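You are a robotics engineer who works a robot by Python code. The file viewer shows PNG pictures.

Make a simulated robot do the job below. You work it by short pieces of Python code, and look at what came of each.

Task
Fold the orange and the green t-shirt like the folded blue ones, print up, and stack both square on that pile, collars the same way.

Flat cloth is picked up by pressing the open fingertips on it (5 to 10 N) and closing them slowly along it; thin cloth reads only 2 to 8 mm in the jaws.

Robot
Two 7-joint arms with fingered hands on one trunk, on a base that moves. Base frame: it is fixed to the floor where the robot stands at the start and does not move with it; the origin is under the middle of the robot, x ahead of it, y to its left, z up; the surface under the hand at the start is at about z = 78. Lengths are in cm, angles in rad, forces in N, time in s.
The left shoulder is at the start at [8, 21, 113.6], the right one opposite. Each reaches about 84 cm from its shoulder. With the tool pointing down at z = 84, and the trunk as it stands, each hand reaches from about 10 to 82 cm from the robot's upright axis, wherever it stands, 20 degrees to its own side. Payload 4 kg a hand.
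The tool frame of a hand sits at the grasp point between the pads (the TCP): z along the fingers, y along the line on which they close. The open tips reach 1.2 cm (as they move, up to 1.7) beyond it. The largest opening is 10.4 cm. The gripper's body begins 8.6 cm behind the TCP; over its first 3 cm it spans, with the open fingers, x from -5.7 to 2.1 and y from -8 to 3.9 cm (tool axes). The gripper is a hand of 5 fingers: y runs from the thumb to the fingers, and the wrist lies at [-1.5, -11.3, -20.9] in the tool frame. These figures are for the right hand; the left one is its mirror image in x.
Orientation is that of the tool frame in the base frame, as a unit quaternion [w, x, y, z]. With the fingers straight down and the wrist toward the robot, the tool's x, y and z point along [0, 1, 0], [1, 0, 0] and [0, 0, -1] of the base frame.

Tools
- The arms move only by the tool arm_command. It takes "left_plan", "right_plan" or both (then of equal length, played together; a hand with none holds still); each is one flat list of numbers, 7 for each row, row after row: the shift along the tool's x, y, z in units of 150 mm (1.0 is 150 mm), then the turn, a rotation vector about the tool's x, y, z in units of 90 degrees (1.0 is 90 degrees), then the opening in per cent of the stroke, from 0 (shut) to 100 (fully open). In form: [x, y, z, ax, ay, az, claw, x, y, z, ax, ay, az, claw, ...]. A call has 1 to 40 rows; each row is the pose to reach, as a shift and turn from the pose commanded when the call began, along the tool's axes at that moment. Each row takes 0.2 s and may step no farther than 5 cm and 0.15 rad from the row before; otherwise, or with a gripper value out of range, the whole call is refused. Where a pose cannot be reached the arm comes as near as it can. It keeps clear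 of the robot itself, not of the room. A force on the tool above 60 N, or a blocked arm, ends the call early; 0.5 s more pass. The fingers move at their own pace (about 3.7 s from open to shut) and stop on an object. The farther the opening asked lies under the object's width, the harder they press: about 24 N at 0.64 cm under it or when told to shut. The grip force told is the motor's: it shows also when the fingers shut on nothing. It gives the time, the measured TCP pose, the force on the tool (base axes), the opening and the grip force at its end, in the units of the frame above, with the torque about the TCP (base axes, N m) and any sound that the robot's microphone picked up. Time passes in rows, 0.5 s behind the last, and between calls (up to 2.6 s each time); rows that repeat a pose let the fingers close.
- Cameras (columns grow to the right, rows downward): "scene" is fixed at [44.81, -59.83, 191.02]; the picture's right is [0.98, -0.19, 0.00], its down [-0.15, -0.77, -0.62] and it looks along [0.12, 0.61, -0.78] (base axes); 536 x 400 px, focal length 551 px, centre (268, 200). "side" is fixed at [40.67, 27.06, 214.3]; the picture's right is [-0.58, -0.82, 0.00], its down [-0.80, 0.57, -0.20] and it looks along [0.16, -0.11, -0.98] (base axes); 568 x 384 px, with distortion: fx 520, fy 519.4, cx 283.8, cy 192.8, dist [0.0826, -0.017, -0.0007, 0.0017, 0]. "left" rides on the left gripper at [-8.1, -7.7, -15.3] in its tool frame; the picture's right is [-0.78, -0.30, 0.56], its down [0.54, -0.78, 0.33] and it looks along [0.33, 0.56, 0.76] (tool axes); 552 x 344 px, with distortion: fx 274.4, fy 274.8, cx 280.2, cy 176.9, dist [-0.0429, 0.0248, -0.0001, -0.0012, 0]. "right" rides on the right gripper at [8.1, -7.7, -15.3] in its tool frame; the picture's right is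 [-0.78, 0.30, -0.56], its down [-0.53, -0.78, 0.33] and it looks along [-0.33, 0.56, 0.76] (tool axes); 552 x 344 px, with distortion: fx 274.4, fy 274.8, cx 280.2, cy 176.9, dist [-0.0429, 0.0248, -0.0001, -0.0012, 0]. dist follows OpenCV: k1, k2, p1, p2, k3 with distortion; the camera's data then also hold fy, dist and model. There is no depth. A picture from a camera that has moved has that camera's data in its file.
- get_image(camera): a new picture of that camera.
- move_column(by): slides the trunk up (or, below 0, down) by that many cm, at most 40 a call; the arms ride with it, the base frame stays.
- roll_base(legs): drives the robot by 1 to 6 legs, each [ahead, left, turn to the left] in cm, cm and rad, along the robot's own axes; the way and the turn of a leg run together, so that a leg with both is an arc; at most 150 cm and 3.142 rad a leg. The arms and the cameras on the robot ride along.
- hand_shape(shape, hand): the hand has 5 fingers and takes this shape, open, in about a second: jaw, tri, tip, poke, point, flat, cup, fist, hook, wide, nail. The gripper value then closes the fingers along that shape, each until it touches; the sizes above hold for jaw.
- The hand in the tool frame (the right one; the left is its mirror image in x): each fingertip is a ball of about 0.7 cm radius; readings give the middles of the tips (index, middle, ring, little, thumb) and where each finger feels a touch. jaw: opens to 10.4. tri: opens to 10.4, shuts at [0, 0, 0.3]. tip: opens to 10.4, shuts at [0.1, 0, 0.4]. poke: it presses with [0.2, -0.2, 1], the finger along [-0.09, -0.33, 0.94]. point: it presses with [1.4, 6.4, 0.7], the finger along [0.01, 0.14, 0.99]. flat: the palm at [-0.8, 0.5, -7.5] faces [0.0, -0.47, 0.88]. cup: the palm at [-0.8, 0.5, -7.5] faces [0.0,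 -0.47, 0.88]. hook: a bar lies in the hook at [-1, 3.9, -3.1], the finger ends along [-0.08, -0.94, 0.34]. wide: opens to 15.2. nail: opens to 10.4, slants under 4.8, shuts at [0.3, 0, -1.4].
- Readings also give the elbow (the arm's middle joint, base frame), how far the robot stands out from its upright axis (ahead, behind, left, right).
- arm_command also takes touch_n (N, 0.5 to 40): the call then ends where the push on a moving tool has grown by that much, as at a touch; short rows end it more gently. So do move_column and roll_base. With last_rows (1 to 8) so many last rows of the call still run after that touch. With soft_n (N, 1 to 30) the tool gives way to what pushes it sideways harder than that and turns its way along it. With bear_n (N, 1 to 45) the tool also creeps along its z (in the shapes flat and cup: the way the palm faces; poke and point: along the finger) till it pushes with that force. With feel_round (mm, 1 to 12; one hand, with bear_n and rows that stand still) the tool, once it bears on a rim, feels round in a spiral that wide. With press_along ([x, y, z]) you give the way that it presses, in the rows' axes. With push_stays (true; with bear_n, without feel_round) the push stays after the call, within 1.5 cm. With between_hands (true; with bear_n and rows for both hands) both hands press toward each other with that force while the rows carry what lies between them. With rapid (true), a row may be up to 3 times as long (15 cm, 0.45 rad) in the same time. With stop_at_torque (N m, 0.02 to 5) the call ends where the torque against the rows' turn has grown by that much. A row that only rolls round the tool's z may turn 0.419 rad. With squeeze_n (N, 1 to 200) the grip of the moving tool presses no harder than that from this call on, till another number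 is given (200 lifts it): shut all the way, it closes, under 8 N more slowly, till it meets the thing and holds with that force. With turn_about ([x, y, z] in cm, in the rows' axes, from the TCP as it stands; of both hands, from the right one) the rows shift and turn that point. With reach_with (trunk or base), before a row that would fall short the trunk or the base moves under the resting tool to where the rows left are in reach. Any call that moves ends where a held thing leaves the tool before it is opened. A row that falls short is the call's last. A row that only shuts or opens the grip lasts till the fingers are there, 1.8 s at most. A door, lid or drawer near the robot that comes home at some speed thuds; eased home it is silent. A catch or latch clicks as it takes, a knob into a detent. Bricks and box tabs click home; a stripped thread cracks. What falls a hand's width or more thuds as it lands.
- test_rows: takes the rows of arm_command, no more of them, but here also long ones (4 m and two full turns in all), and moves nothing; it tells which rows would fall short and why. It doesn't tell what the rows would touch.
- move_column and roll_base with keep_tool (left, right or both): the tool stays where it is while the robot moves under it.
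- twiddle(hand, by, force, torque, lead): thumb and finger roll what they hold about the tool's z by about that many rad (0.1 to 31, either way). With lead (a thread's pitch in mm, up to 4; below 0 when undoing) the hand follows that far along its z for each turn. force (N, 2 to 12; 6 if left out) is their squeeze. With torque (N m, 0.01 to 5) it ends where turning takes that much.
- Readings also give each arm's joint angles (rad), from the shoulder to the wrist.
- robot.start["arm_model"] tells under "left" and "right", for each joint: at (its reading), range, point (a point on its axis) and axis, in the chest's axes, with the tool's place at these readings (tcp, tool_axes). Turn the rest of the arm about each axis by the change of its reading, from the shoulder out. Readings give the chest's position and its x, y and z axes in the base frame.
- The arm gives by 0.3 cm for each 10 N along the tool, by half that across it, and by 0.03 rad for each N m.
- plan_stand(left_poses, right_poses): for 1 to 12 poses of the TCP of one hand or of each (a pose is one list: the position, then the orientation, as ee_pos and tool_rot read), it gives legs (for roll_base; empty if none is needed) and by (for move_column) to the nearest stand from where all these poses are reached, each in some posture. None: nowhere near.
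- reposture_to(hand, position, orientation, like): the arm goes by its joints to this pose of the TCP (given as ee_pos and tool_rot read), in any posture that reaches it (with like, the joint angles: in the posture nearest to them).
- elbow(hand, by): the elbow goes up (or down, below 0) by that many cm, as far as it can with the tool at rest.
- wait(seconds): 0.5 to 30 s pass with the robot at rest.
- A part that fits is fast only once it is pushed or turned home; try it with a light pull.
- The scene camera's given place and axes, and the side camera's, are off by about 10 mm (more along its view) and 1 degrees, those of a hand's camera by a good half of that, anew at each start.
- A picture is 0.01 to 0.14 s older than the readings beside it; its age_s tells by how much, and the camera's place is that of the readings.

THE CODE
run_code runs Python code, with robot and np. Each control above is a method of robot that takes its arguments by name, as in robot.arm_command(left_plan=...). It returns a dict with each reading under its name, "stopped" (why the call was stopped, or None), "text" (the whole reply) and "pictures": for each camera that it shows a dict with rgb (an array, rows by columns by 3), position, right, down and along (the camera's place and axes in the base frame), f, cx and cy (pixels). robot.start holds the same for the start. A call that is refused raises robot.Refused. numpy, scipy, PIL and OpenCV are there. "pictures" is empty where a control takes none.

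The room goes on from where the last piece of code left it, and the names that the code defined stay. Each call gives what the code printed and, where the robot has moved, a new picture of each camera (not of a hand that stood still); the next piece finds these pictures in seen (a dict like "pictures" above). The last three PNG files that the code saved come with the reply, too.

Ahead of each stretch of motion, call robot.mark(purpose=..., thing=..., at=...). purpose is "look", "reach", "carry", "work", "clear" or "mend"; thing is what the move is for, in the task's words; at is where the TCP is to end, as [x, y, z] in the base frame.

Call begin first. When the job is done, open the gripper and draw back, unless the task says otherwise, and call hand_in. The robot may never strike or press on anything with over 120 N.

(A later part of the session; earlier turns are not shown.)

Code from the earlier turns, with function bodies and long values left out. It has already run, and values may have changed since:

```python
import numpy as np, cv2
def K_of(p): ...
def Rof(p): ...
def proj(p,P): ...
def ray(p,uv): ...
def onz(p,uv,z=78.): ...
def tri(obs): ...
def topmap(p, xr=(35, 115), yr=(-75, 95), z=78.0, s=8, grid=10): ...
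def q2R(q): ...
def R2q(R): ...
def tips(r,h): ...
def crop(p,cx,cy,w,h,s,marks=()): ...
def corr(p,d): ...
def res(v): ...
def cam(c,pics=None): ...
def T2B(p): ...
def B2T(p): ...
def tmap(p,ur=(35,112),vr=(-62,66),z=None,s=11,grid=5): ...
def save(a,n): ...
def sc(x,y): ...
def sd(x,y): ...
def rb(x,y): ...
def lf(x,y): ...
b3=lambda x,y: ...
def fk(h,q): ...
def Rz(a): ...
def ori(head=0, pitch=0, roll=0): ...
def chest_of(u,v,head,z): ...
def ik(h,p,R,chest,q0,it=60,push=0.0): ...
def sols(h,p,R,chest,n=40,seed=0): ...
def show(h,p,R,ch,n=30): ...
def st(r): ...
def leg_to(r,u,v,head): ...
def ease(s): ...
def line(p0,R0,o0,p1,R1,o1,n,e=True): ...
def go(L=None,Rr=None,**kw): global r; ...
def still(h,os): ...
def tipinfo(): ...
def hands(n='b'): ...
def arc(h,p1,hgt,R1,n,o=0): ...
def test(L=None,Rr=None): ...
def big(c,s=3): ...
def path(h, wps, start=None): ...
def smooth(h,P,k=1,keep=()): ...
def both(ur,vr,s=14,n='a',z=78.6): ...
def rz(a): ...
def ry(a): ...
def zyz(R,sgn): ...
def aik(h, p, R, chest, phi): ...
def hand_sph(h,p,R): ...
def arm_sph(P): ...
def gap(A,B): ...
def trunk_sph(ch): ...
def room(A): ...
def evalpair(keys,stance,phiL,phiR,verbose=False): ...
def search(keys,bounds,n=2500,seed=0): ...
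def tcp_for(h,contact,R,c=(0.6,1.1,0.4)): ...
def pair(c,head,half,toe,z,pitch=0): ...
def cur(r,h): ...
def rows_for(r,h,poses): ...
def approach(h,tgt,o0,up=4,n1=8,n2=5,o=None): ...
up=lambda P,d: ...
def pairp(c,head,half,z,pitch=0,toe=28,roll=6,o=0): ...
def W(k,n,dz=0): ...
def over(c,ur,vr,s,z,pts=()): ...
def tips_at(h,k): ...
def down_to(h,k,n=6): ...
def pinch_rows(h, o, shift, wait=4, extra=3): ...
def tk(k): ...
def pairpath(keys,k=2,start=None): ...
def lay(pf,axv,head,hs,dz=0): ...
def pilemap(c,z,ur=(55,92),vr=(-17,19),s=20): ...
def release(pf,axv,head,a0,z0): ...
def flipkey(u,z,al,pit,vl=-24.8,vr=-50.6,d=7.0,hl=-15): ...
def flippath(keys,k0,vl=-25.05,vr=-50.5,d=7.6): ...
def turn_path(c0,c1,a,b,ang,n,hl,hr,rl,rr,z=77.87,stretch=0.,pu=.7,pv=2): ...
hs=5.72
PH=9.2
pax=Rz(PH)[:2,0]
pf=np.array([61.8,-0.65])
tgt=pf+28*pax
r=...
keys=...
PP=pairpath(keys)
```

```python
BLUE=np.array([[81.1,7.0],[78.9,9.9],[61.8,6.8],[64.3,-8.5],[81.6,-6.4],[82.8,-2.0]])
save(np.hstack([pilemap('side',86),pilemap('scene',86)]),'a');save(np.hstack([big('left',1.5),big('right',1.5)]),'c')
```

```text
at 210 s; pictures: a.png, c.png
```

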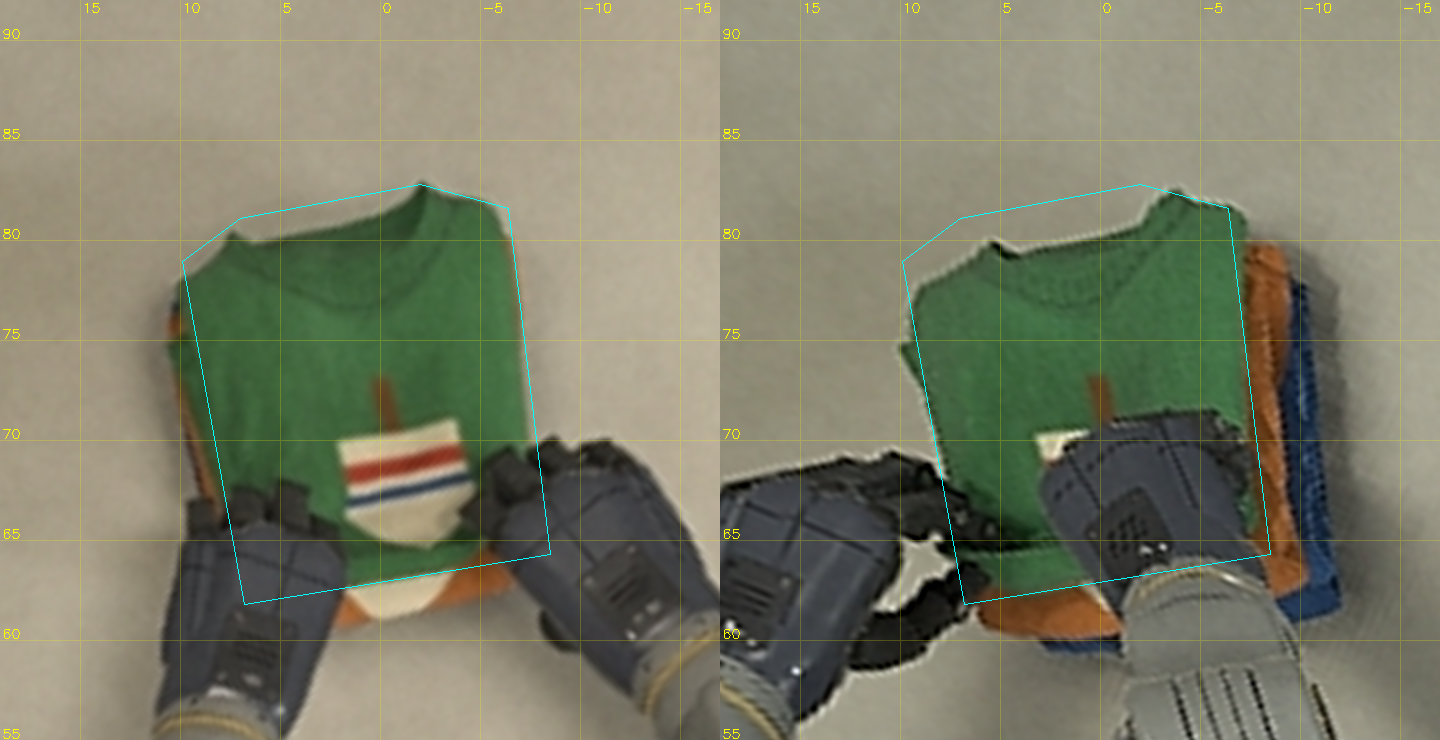

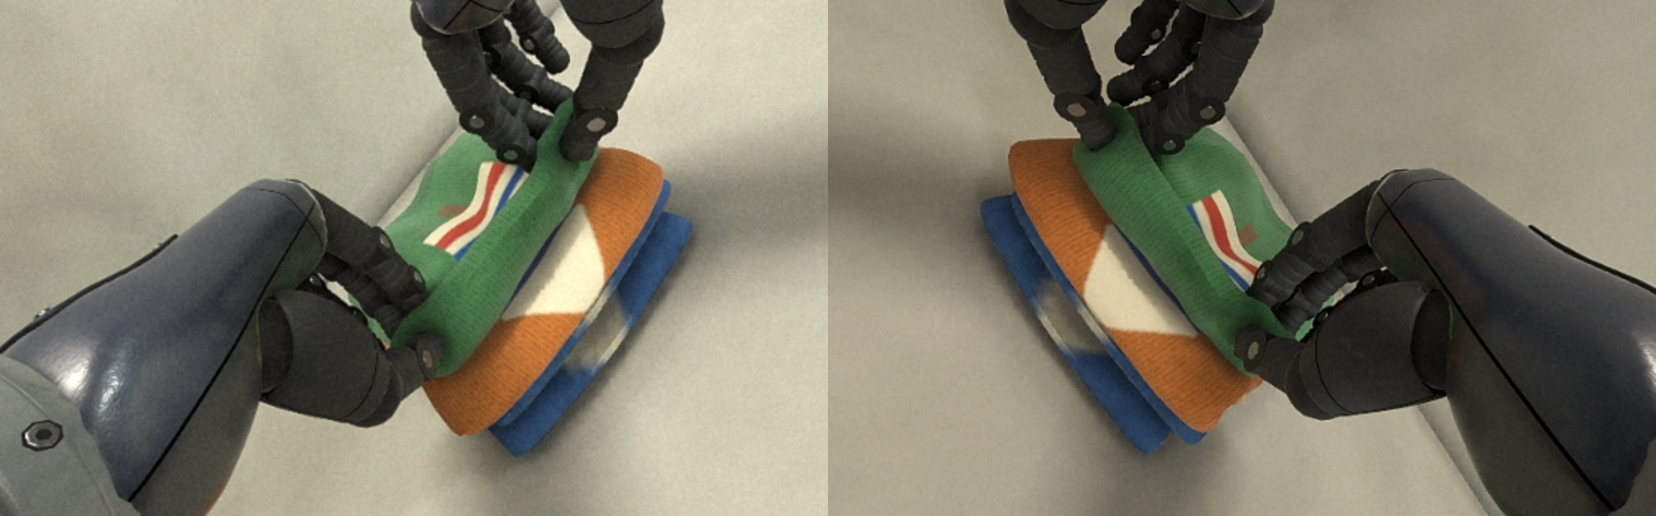

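```python
k1=pairp(pf+1.1*pax,PH,hs+.6,88.0,8,o=36);k2=pairp(pf-3.6*pax,PH,hs+.6,88.6,0,o=36);k3=pairp(pf-6*pax,PH,hs+2,95,0,o=40)
PP=[smooth(h,path(h,[W(k1[i],7),W(k2[i],7),W(k3[i],5)],start=(*cur(r,h),12))) for i,h in enumerate(('left','right'))]
if test(*PP):
    robot.mark(purpose='clear',thing='green t-shirt',at=list(k3[0][0]))
    go(*PP);st(r)
```

```text
every row is in reach
stopped: None t 217.1
left [54.61  6.02 94.98] head/pitch/roll [-18.8  -0.   -6. ] open 4.06 grip 0.1 F [-0.4 -0.5 -1.1] elbow [25. 19. 94.] q [ 0.02 -0.12 -0.38  2.42  0.03 -1.66  0.06]
right [57.09 -9.23 94.97] head/pitch/roll [37.6 -0.3  6. ] open 4.08 grip 0.0 F [-1.5 -1.   0.7] elbow [ 31. -24.  94.] q [ 0.02  0.06 -0.23  2.27  0.36 -1.75 -0.23]
base [22.79 -2.13] 0.5 chest z 123.6
at 217 s; pictures: scene, right, left, side
```

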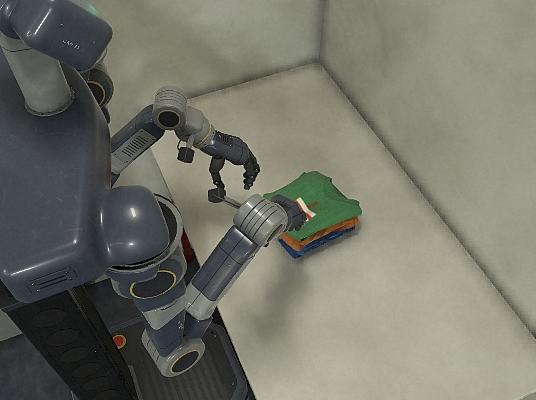

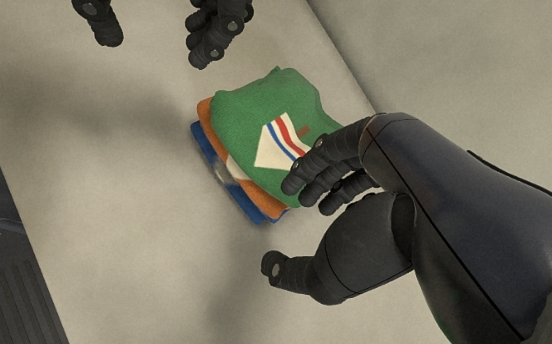

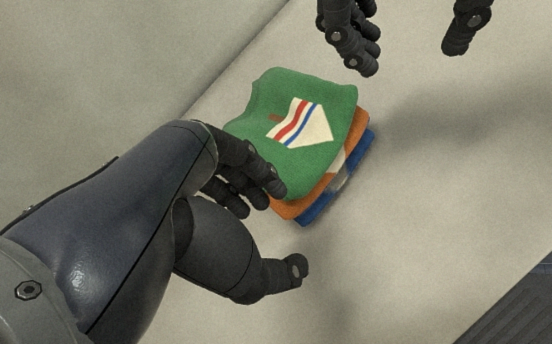

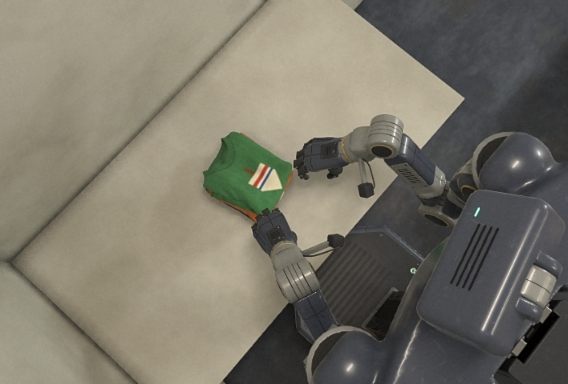

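```python
save(np.hstack([pilemap('side',85.5),pilemap('scene',85.5)]),'a');save(np.hstack([big('left',1.5),big('right',1.5)]),'c')
save(np.hstack([crop(seen['scene'],312,212,120,110,6),crop(seen['side'],248,178,120,110,6)]),'b')
```

```text
origin 252 157 scale 6
origin 188 123 scale 6
at 217 s; pictures: a.png, c.png, b.png
```

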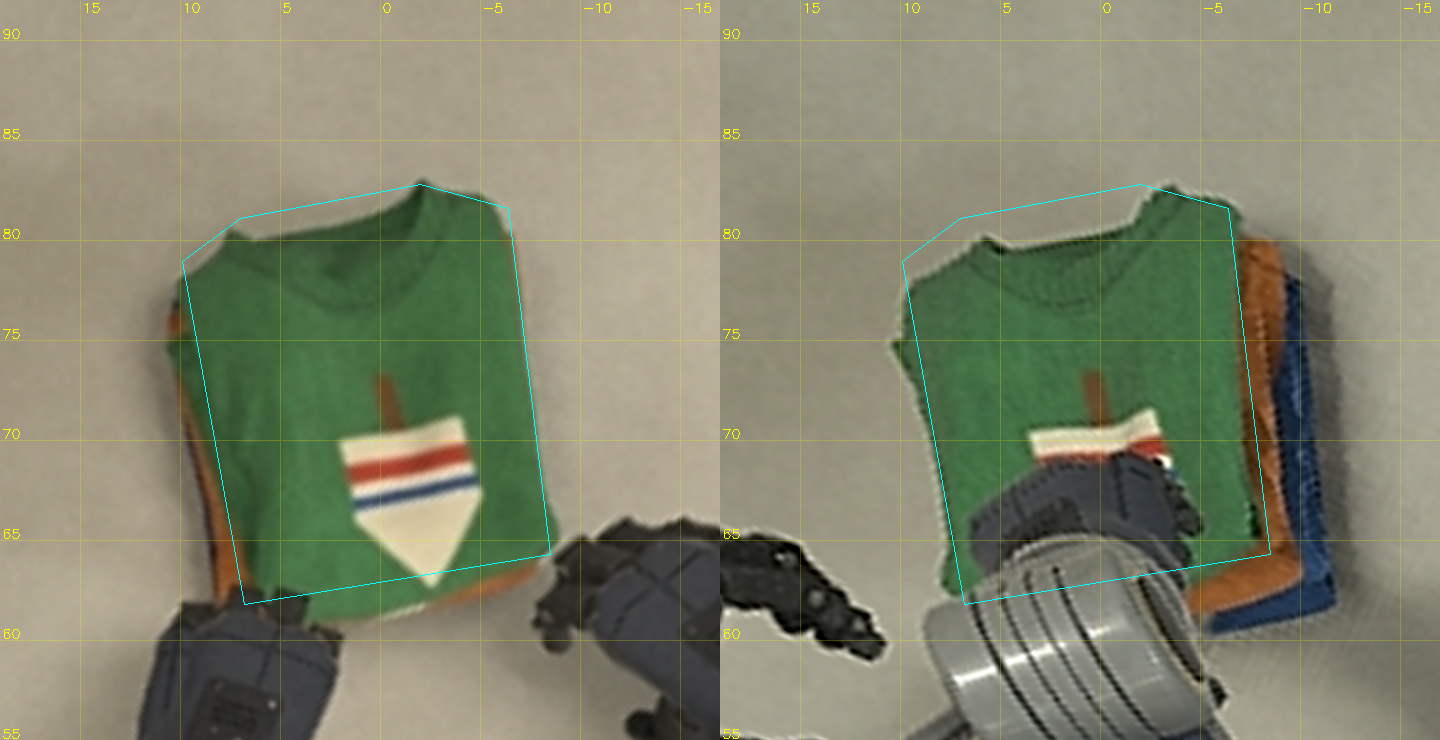

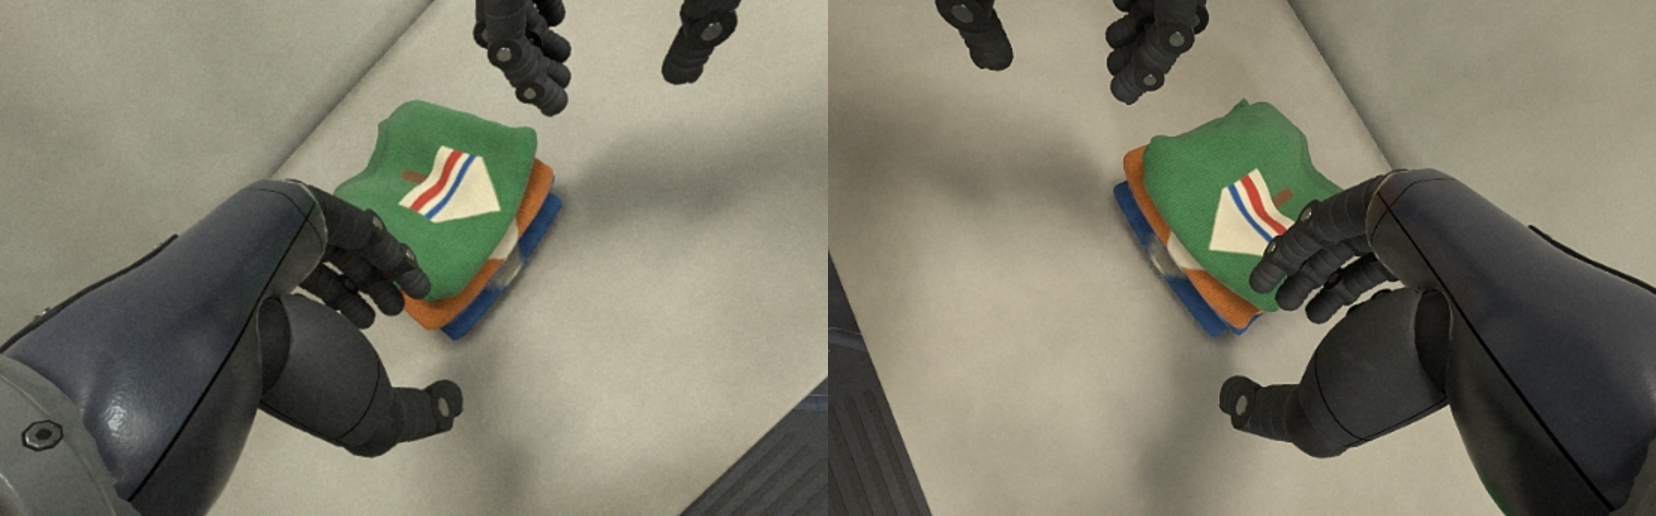

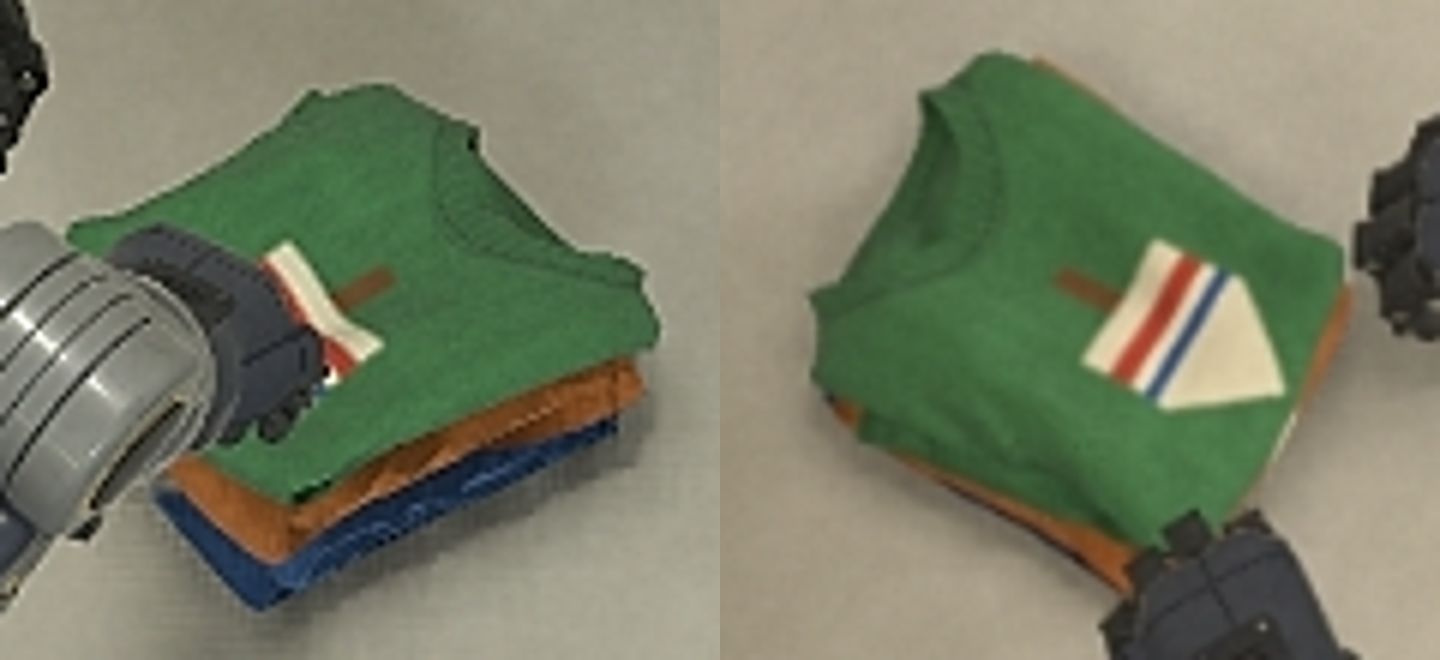

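```python
sc=lambda x,y:(252+x/6-.5,157+y/6-.5); sd=lambda x,y:(188+(x-720)/6-.5,123+y/6-.5)
lf=lambda x,y:(x/1.5-.3,y/1.5-.3); rt=lambda x,y:((x-828)/1.5-.3,y/1.5-.3)
G={}
for n,o in dict(tipL=[('scene',sc(476,128)),('side',sd(810,296))],tipR=[('scene',sc(643,272)),('side',sd(920,94))],
  stick=[('scene',sc(390,275)),('side',sd(1060,276)),('left',lf(403,175)),('right',rt(1291,191))],
  prL=[('scene',sc(288,242)),('side',sd(1082,360)),('left',lf(399,205)),('right',rt(1256,169))],
  prR=[('scene',sc(384,345)),('side',sd(1158,240)),('left',lf(441,146))],
  prTip=[('side',sd(1286,393)),('left',lf(500,210)),('right',rt(1209,250))],
  prL2=[('side',sd(1163,409)),('left',lf(438,223)),('right',rt(1222,188))],
  botR=[('scene',sc(290,497)),('side',sd(1342,245)),('left',lf(535,130))],
  shR=[('scene',sc(658,335)),('side',sd(992,53)),('left',lf(408,101))],
  hemL=[('scene',sc(312,92)),('side',sd(860,438)),('right',rt(1244,100))],
  botL=[('scene',sc(68,235)),('right',rt(1152,139))],
  blueBR=[('scene',sc(262,608)),('left',lf(562,197)),('right',rt(1217,337))],blueBL=[('left',lf(455,339)),('right',rt(1115,186))],
  orBL=[('left',lf(430,329)),('right',rt(1125,153))],orBR=[('scene',sc(278,562)),('left',lf(554,172)),('right',rt(1243,328))]).items():
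    X,e=tri([(cam(c),uv) for c,uv in o]);G[n]=B2T(X);print(n,G[n].round(1),np.abs(e).max())
save(np.hstack([crop(seen['left'],300,145,170,180,5),crop(seen['right'],265,145,170,180,5)]),'c')
```

```text
tipL [81.   7.3 83.3] 0.1
tipR [83.6 -2.4 83.6] 0.2
stick [73.1  0.  86. ] 1.5
prL [69.6  2.3 87.2] 1.4
prR [70.8 -3.7 87.1] 0.6
prTip [62.5 -2.5 86.4] 1.3
prL2 [65.7  1.4 86.9] 3.0
botR [64.6 -8.6 87.1] 0.7
shR [82.2 -6.  84.3] 1.9
hemL [74.8 10.5 85.2] 0.4
botL [61.6  5.7 88.1] 1.7
blueBR [63.8 -8.2 79.1] 1.1
blueBL [61.1  7.1 80.1] 1.4
orBL [61.1  7.4 84.3] 1.8
orBR [64.2 -8.5 82.5] 2.1
origin 215 55 scale 5
origin 180 55 scale 5
at 217 s; pictures: c.png
```

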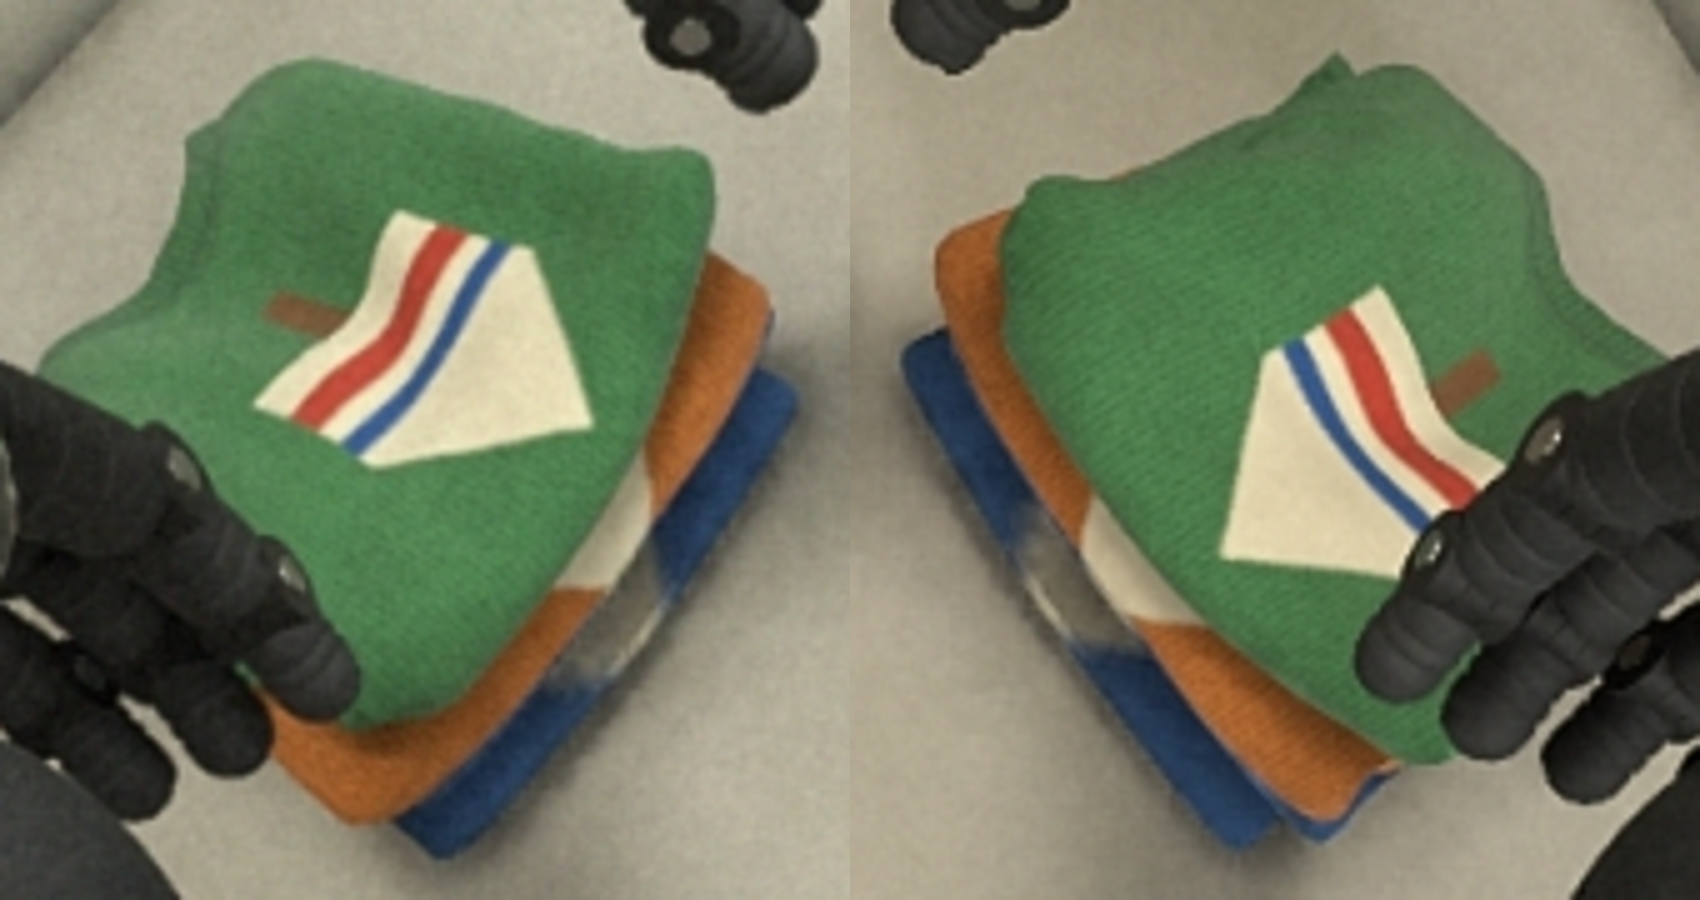

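```python
L=line(*cur(r,'left'),45,T2B([53,24,97]),ori(0,5),100,11);Rr=line(*cur(r,'right'),45,T2B([53,-27,97]),ori(0,5),100,11)
if test(L,Rr):
    robot.mark(purpose='clear',thing='green t-shirt',at=list(L[-1][0]))
    go(L,Rr);st(r)
```

```text
left hand would fall short: row 5, 6, 7, 8, 9, 10, 11 (row 5: the arm would meet the robot's body; short by 1.5 cm and 0.035 rad; the last pose is in reach with the trunk moved by 5.0 cm; with reach_with the robot looks for a place from which the rows are in reach)
right hand would fall short: row 7, 8, 9, 10, 11 (row 7: the arm would meet the robot's body; short by 1.8 cm and 0.07 rad; the last pose is in reach with the trunk moved by 5.0 cm; with reach_with the robot looks for a place from which the rows are in reach)
at 217 s; pictures: scene, side
```

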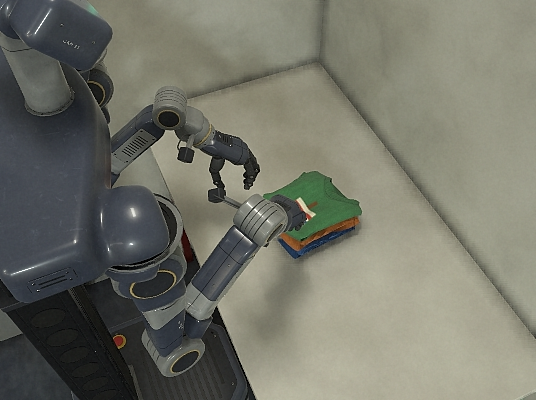

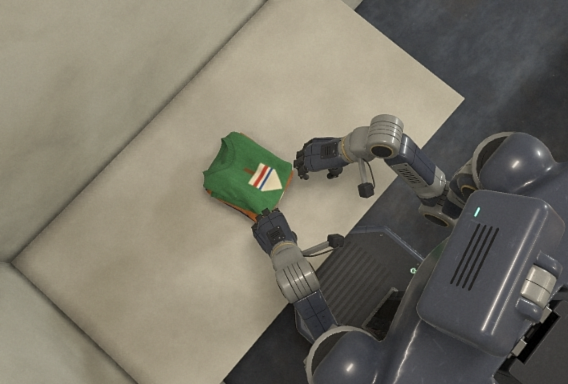

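```python
save(np.hstack([crop(seen['scene'],312,212,120,110,6),crop(seen['side'],248,178,120,110,6)]),'b')
```

```text
origin 252 157 scale 6
origin 188 123 scale 6
at 217 s; pictures: b.png
```

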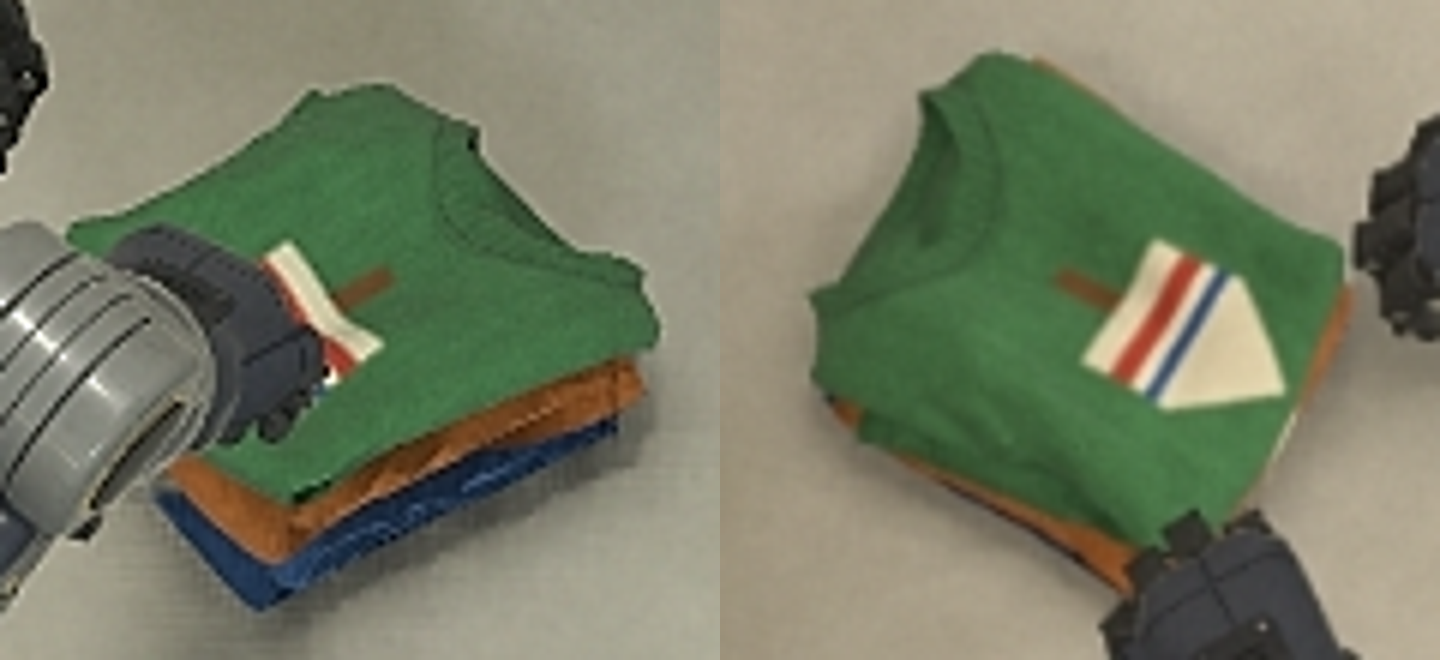

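```python
L=line(*cur(r,'left'),45,T2B([57,29,94.5]),ori(0,0),100,12);Rr=line(*cur(r,'right'),45,T2B([57,-33,94.5]),ori(0,0),100,12)
if test(L,Rr):
    robot.mark(purpose='clear',thing='green t-shirt',at=list(L[-1][0]))
    go(L,Rr);st(r)
```

```text
every row is in reach
stopped: None t 220.0
left [57.08 29.03 94.41] head/pitch/roll [-0.3  0.2 -0.4] open 10.3 grip 0.0 F [-1.1 -0.7  0.2] elbow [29. 18. 94.] q [ 0.48  0.01  0.18  2.3   0.4  -1.76 -0.48]
right [ 56.98 -32.99  94.51] head/pitch/roll [-0.3  0.   0.2] open 9.84 grip 0.1 F [-0.7 -1.6  0.6] elbow [ 29. -22.  94.] q [ 0.44  0.    0.22  2.32  0.38 -1.76 -0.47]
base [22.79 -2.13] 0.5 chest z 123.6
at 220 s; pictures: scene, right, left, side
```

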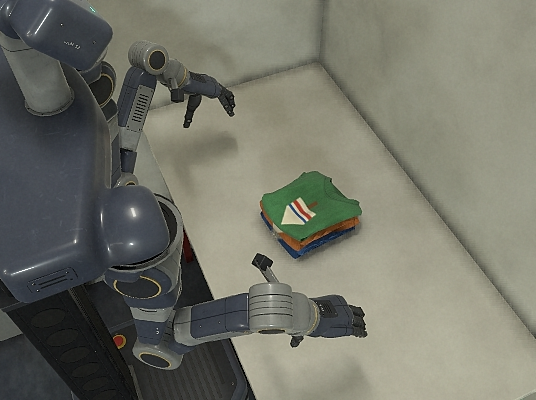

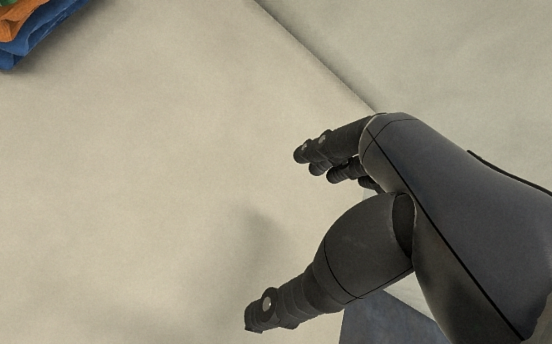

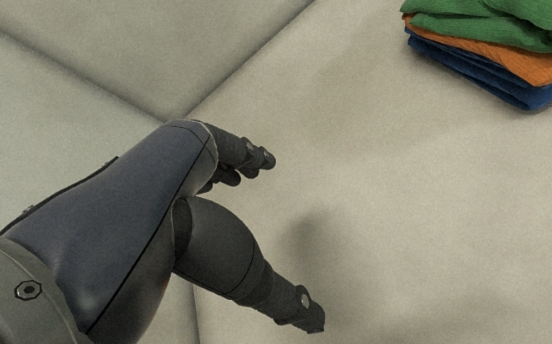

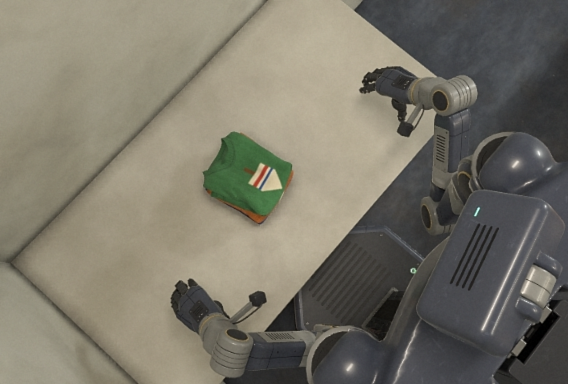

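```python
save(np.hstack([crop(seen['scene'],312,212,120,110,6),crop(seen['side'],248,178,120,110,6)]),'b')
save(crop(seen['left'],472,60,160,120,7),'a')
```

```text
origin 252 157 scale 6
origin 188 123 scale 6
origin 392 0 scale 7
at 220 s; pictures: b.png, a.png
```

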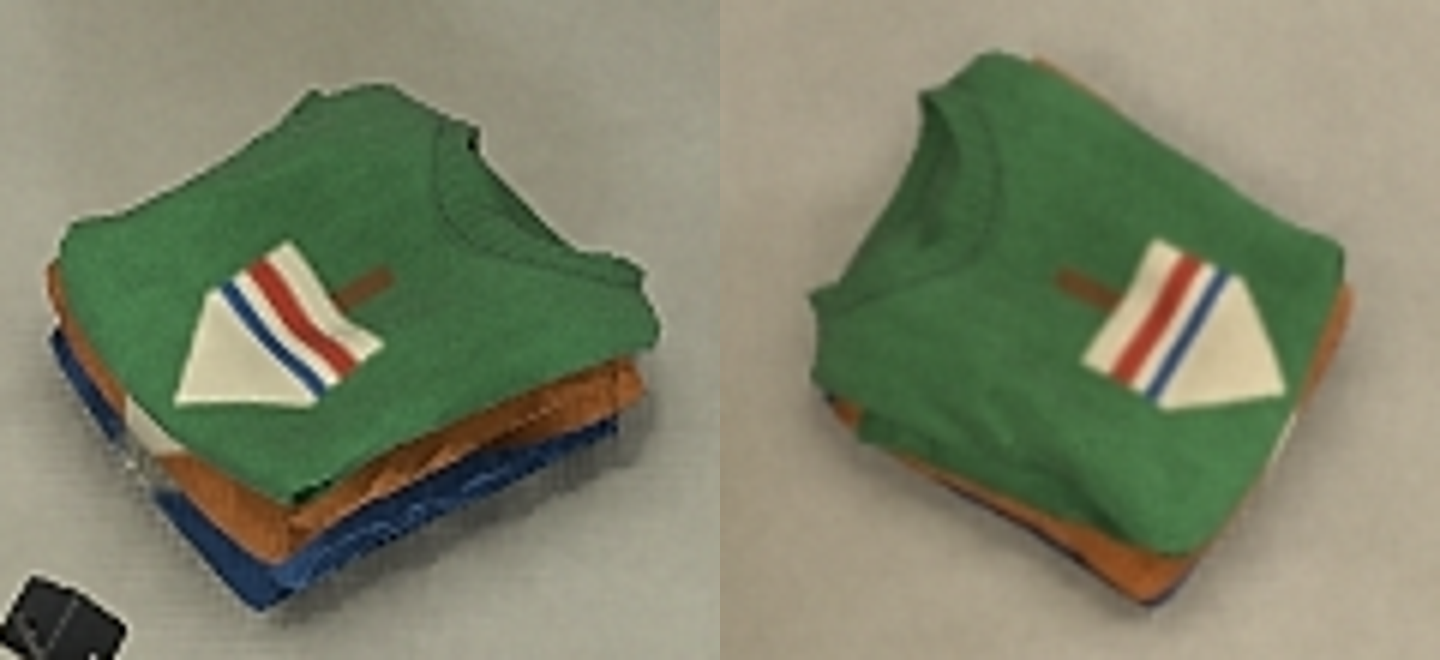

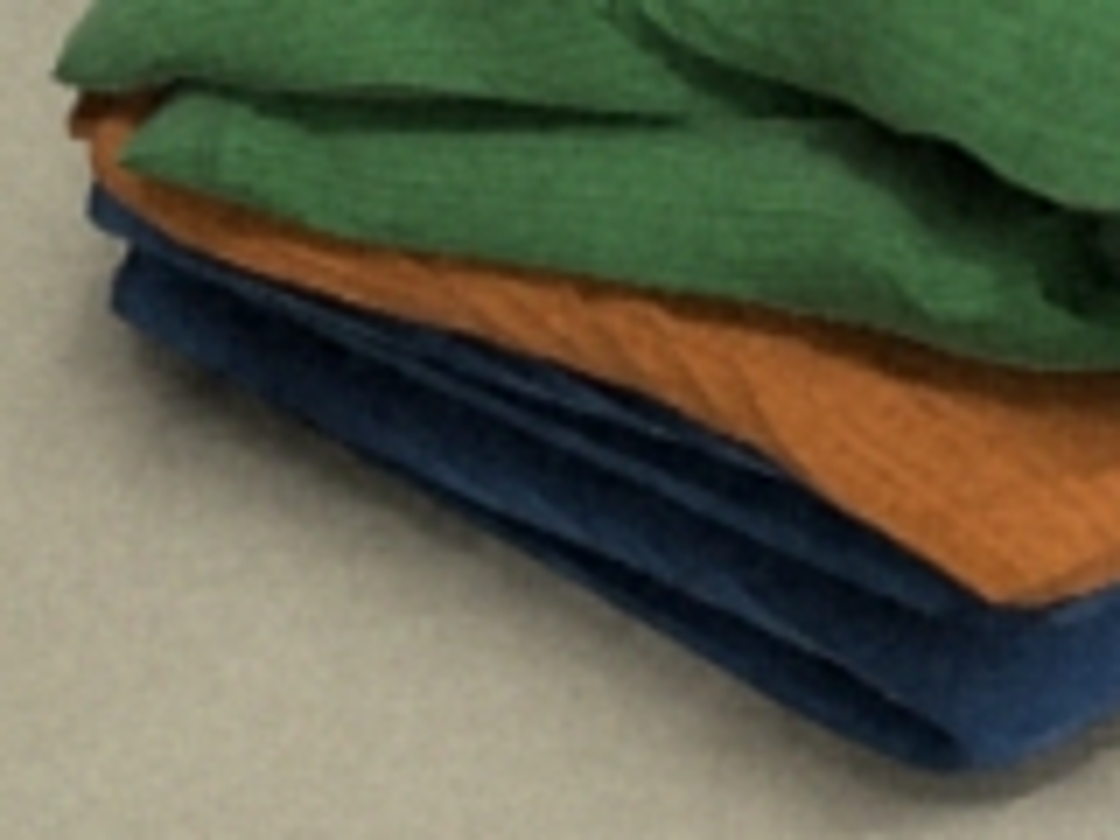

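Request:
hand_in()

```text
Handed in.
```

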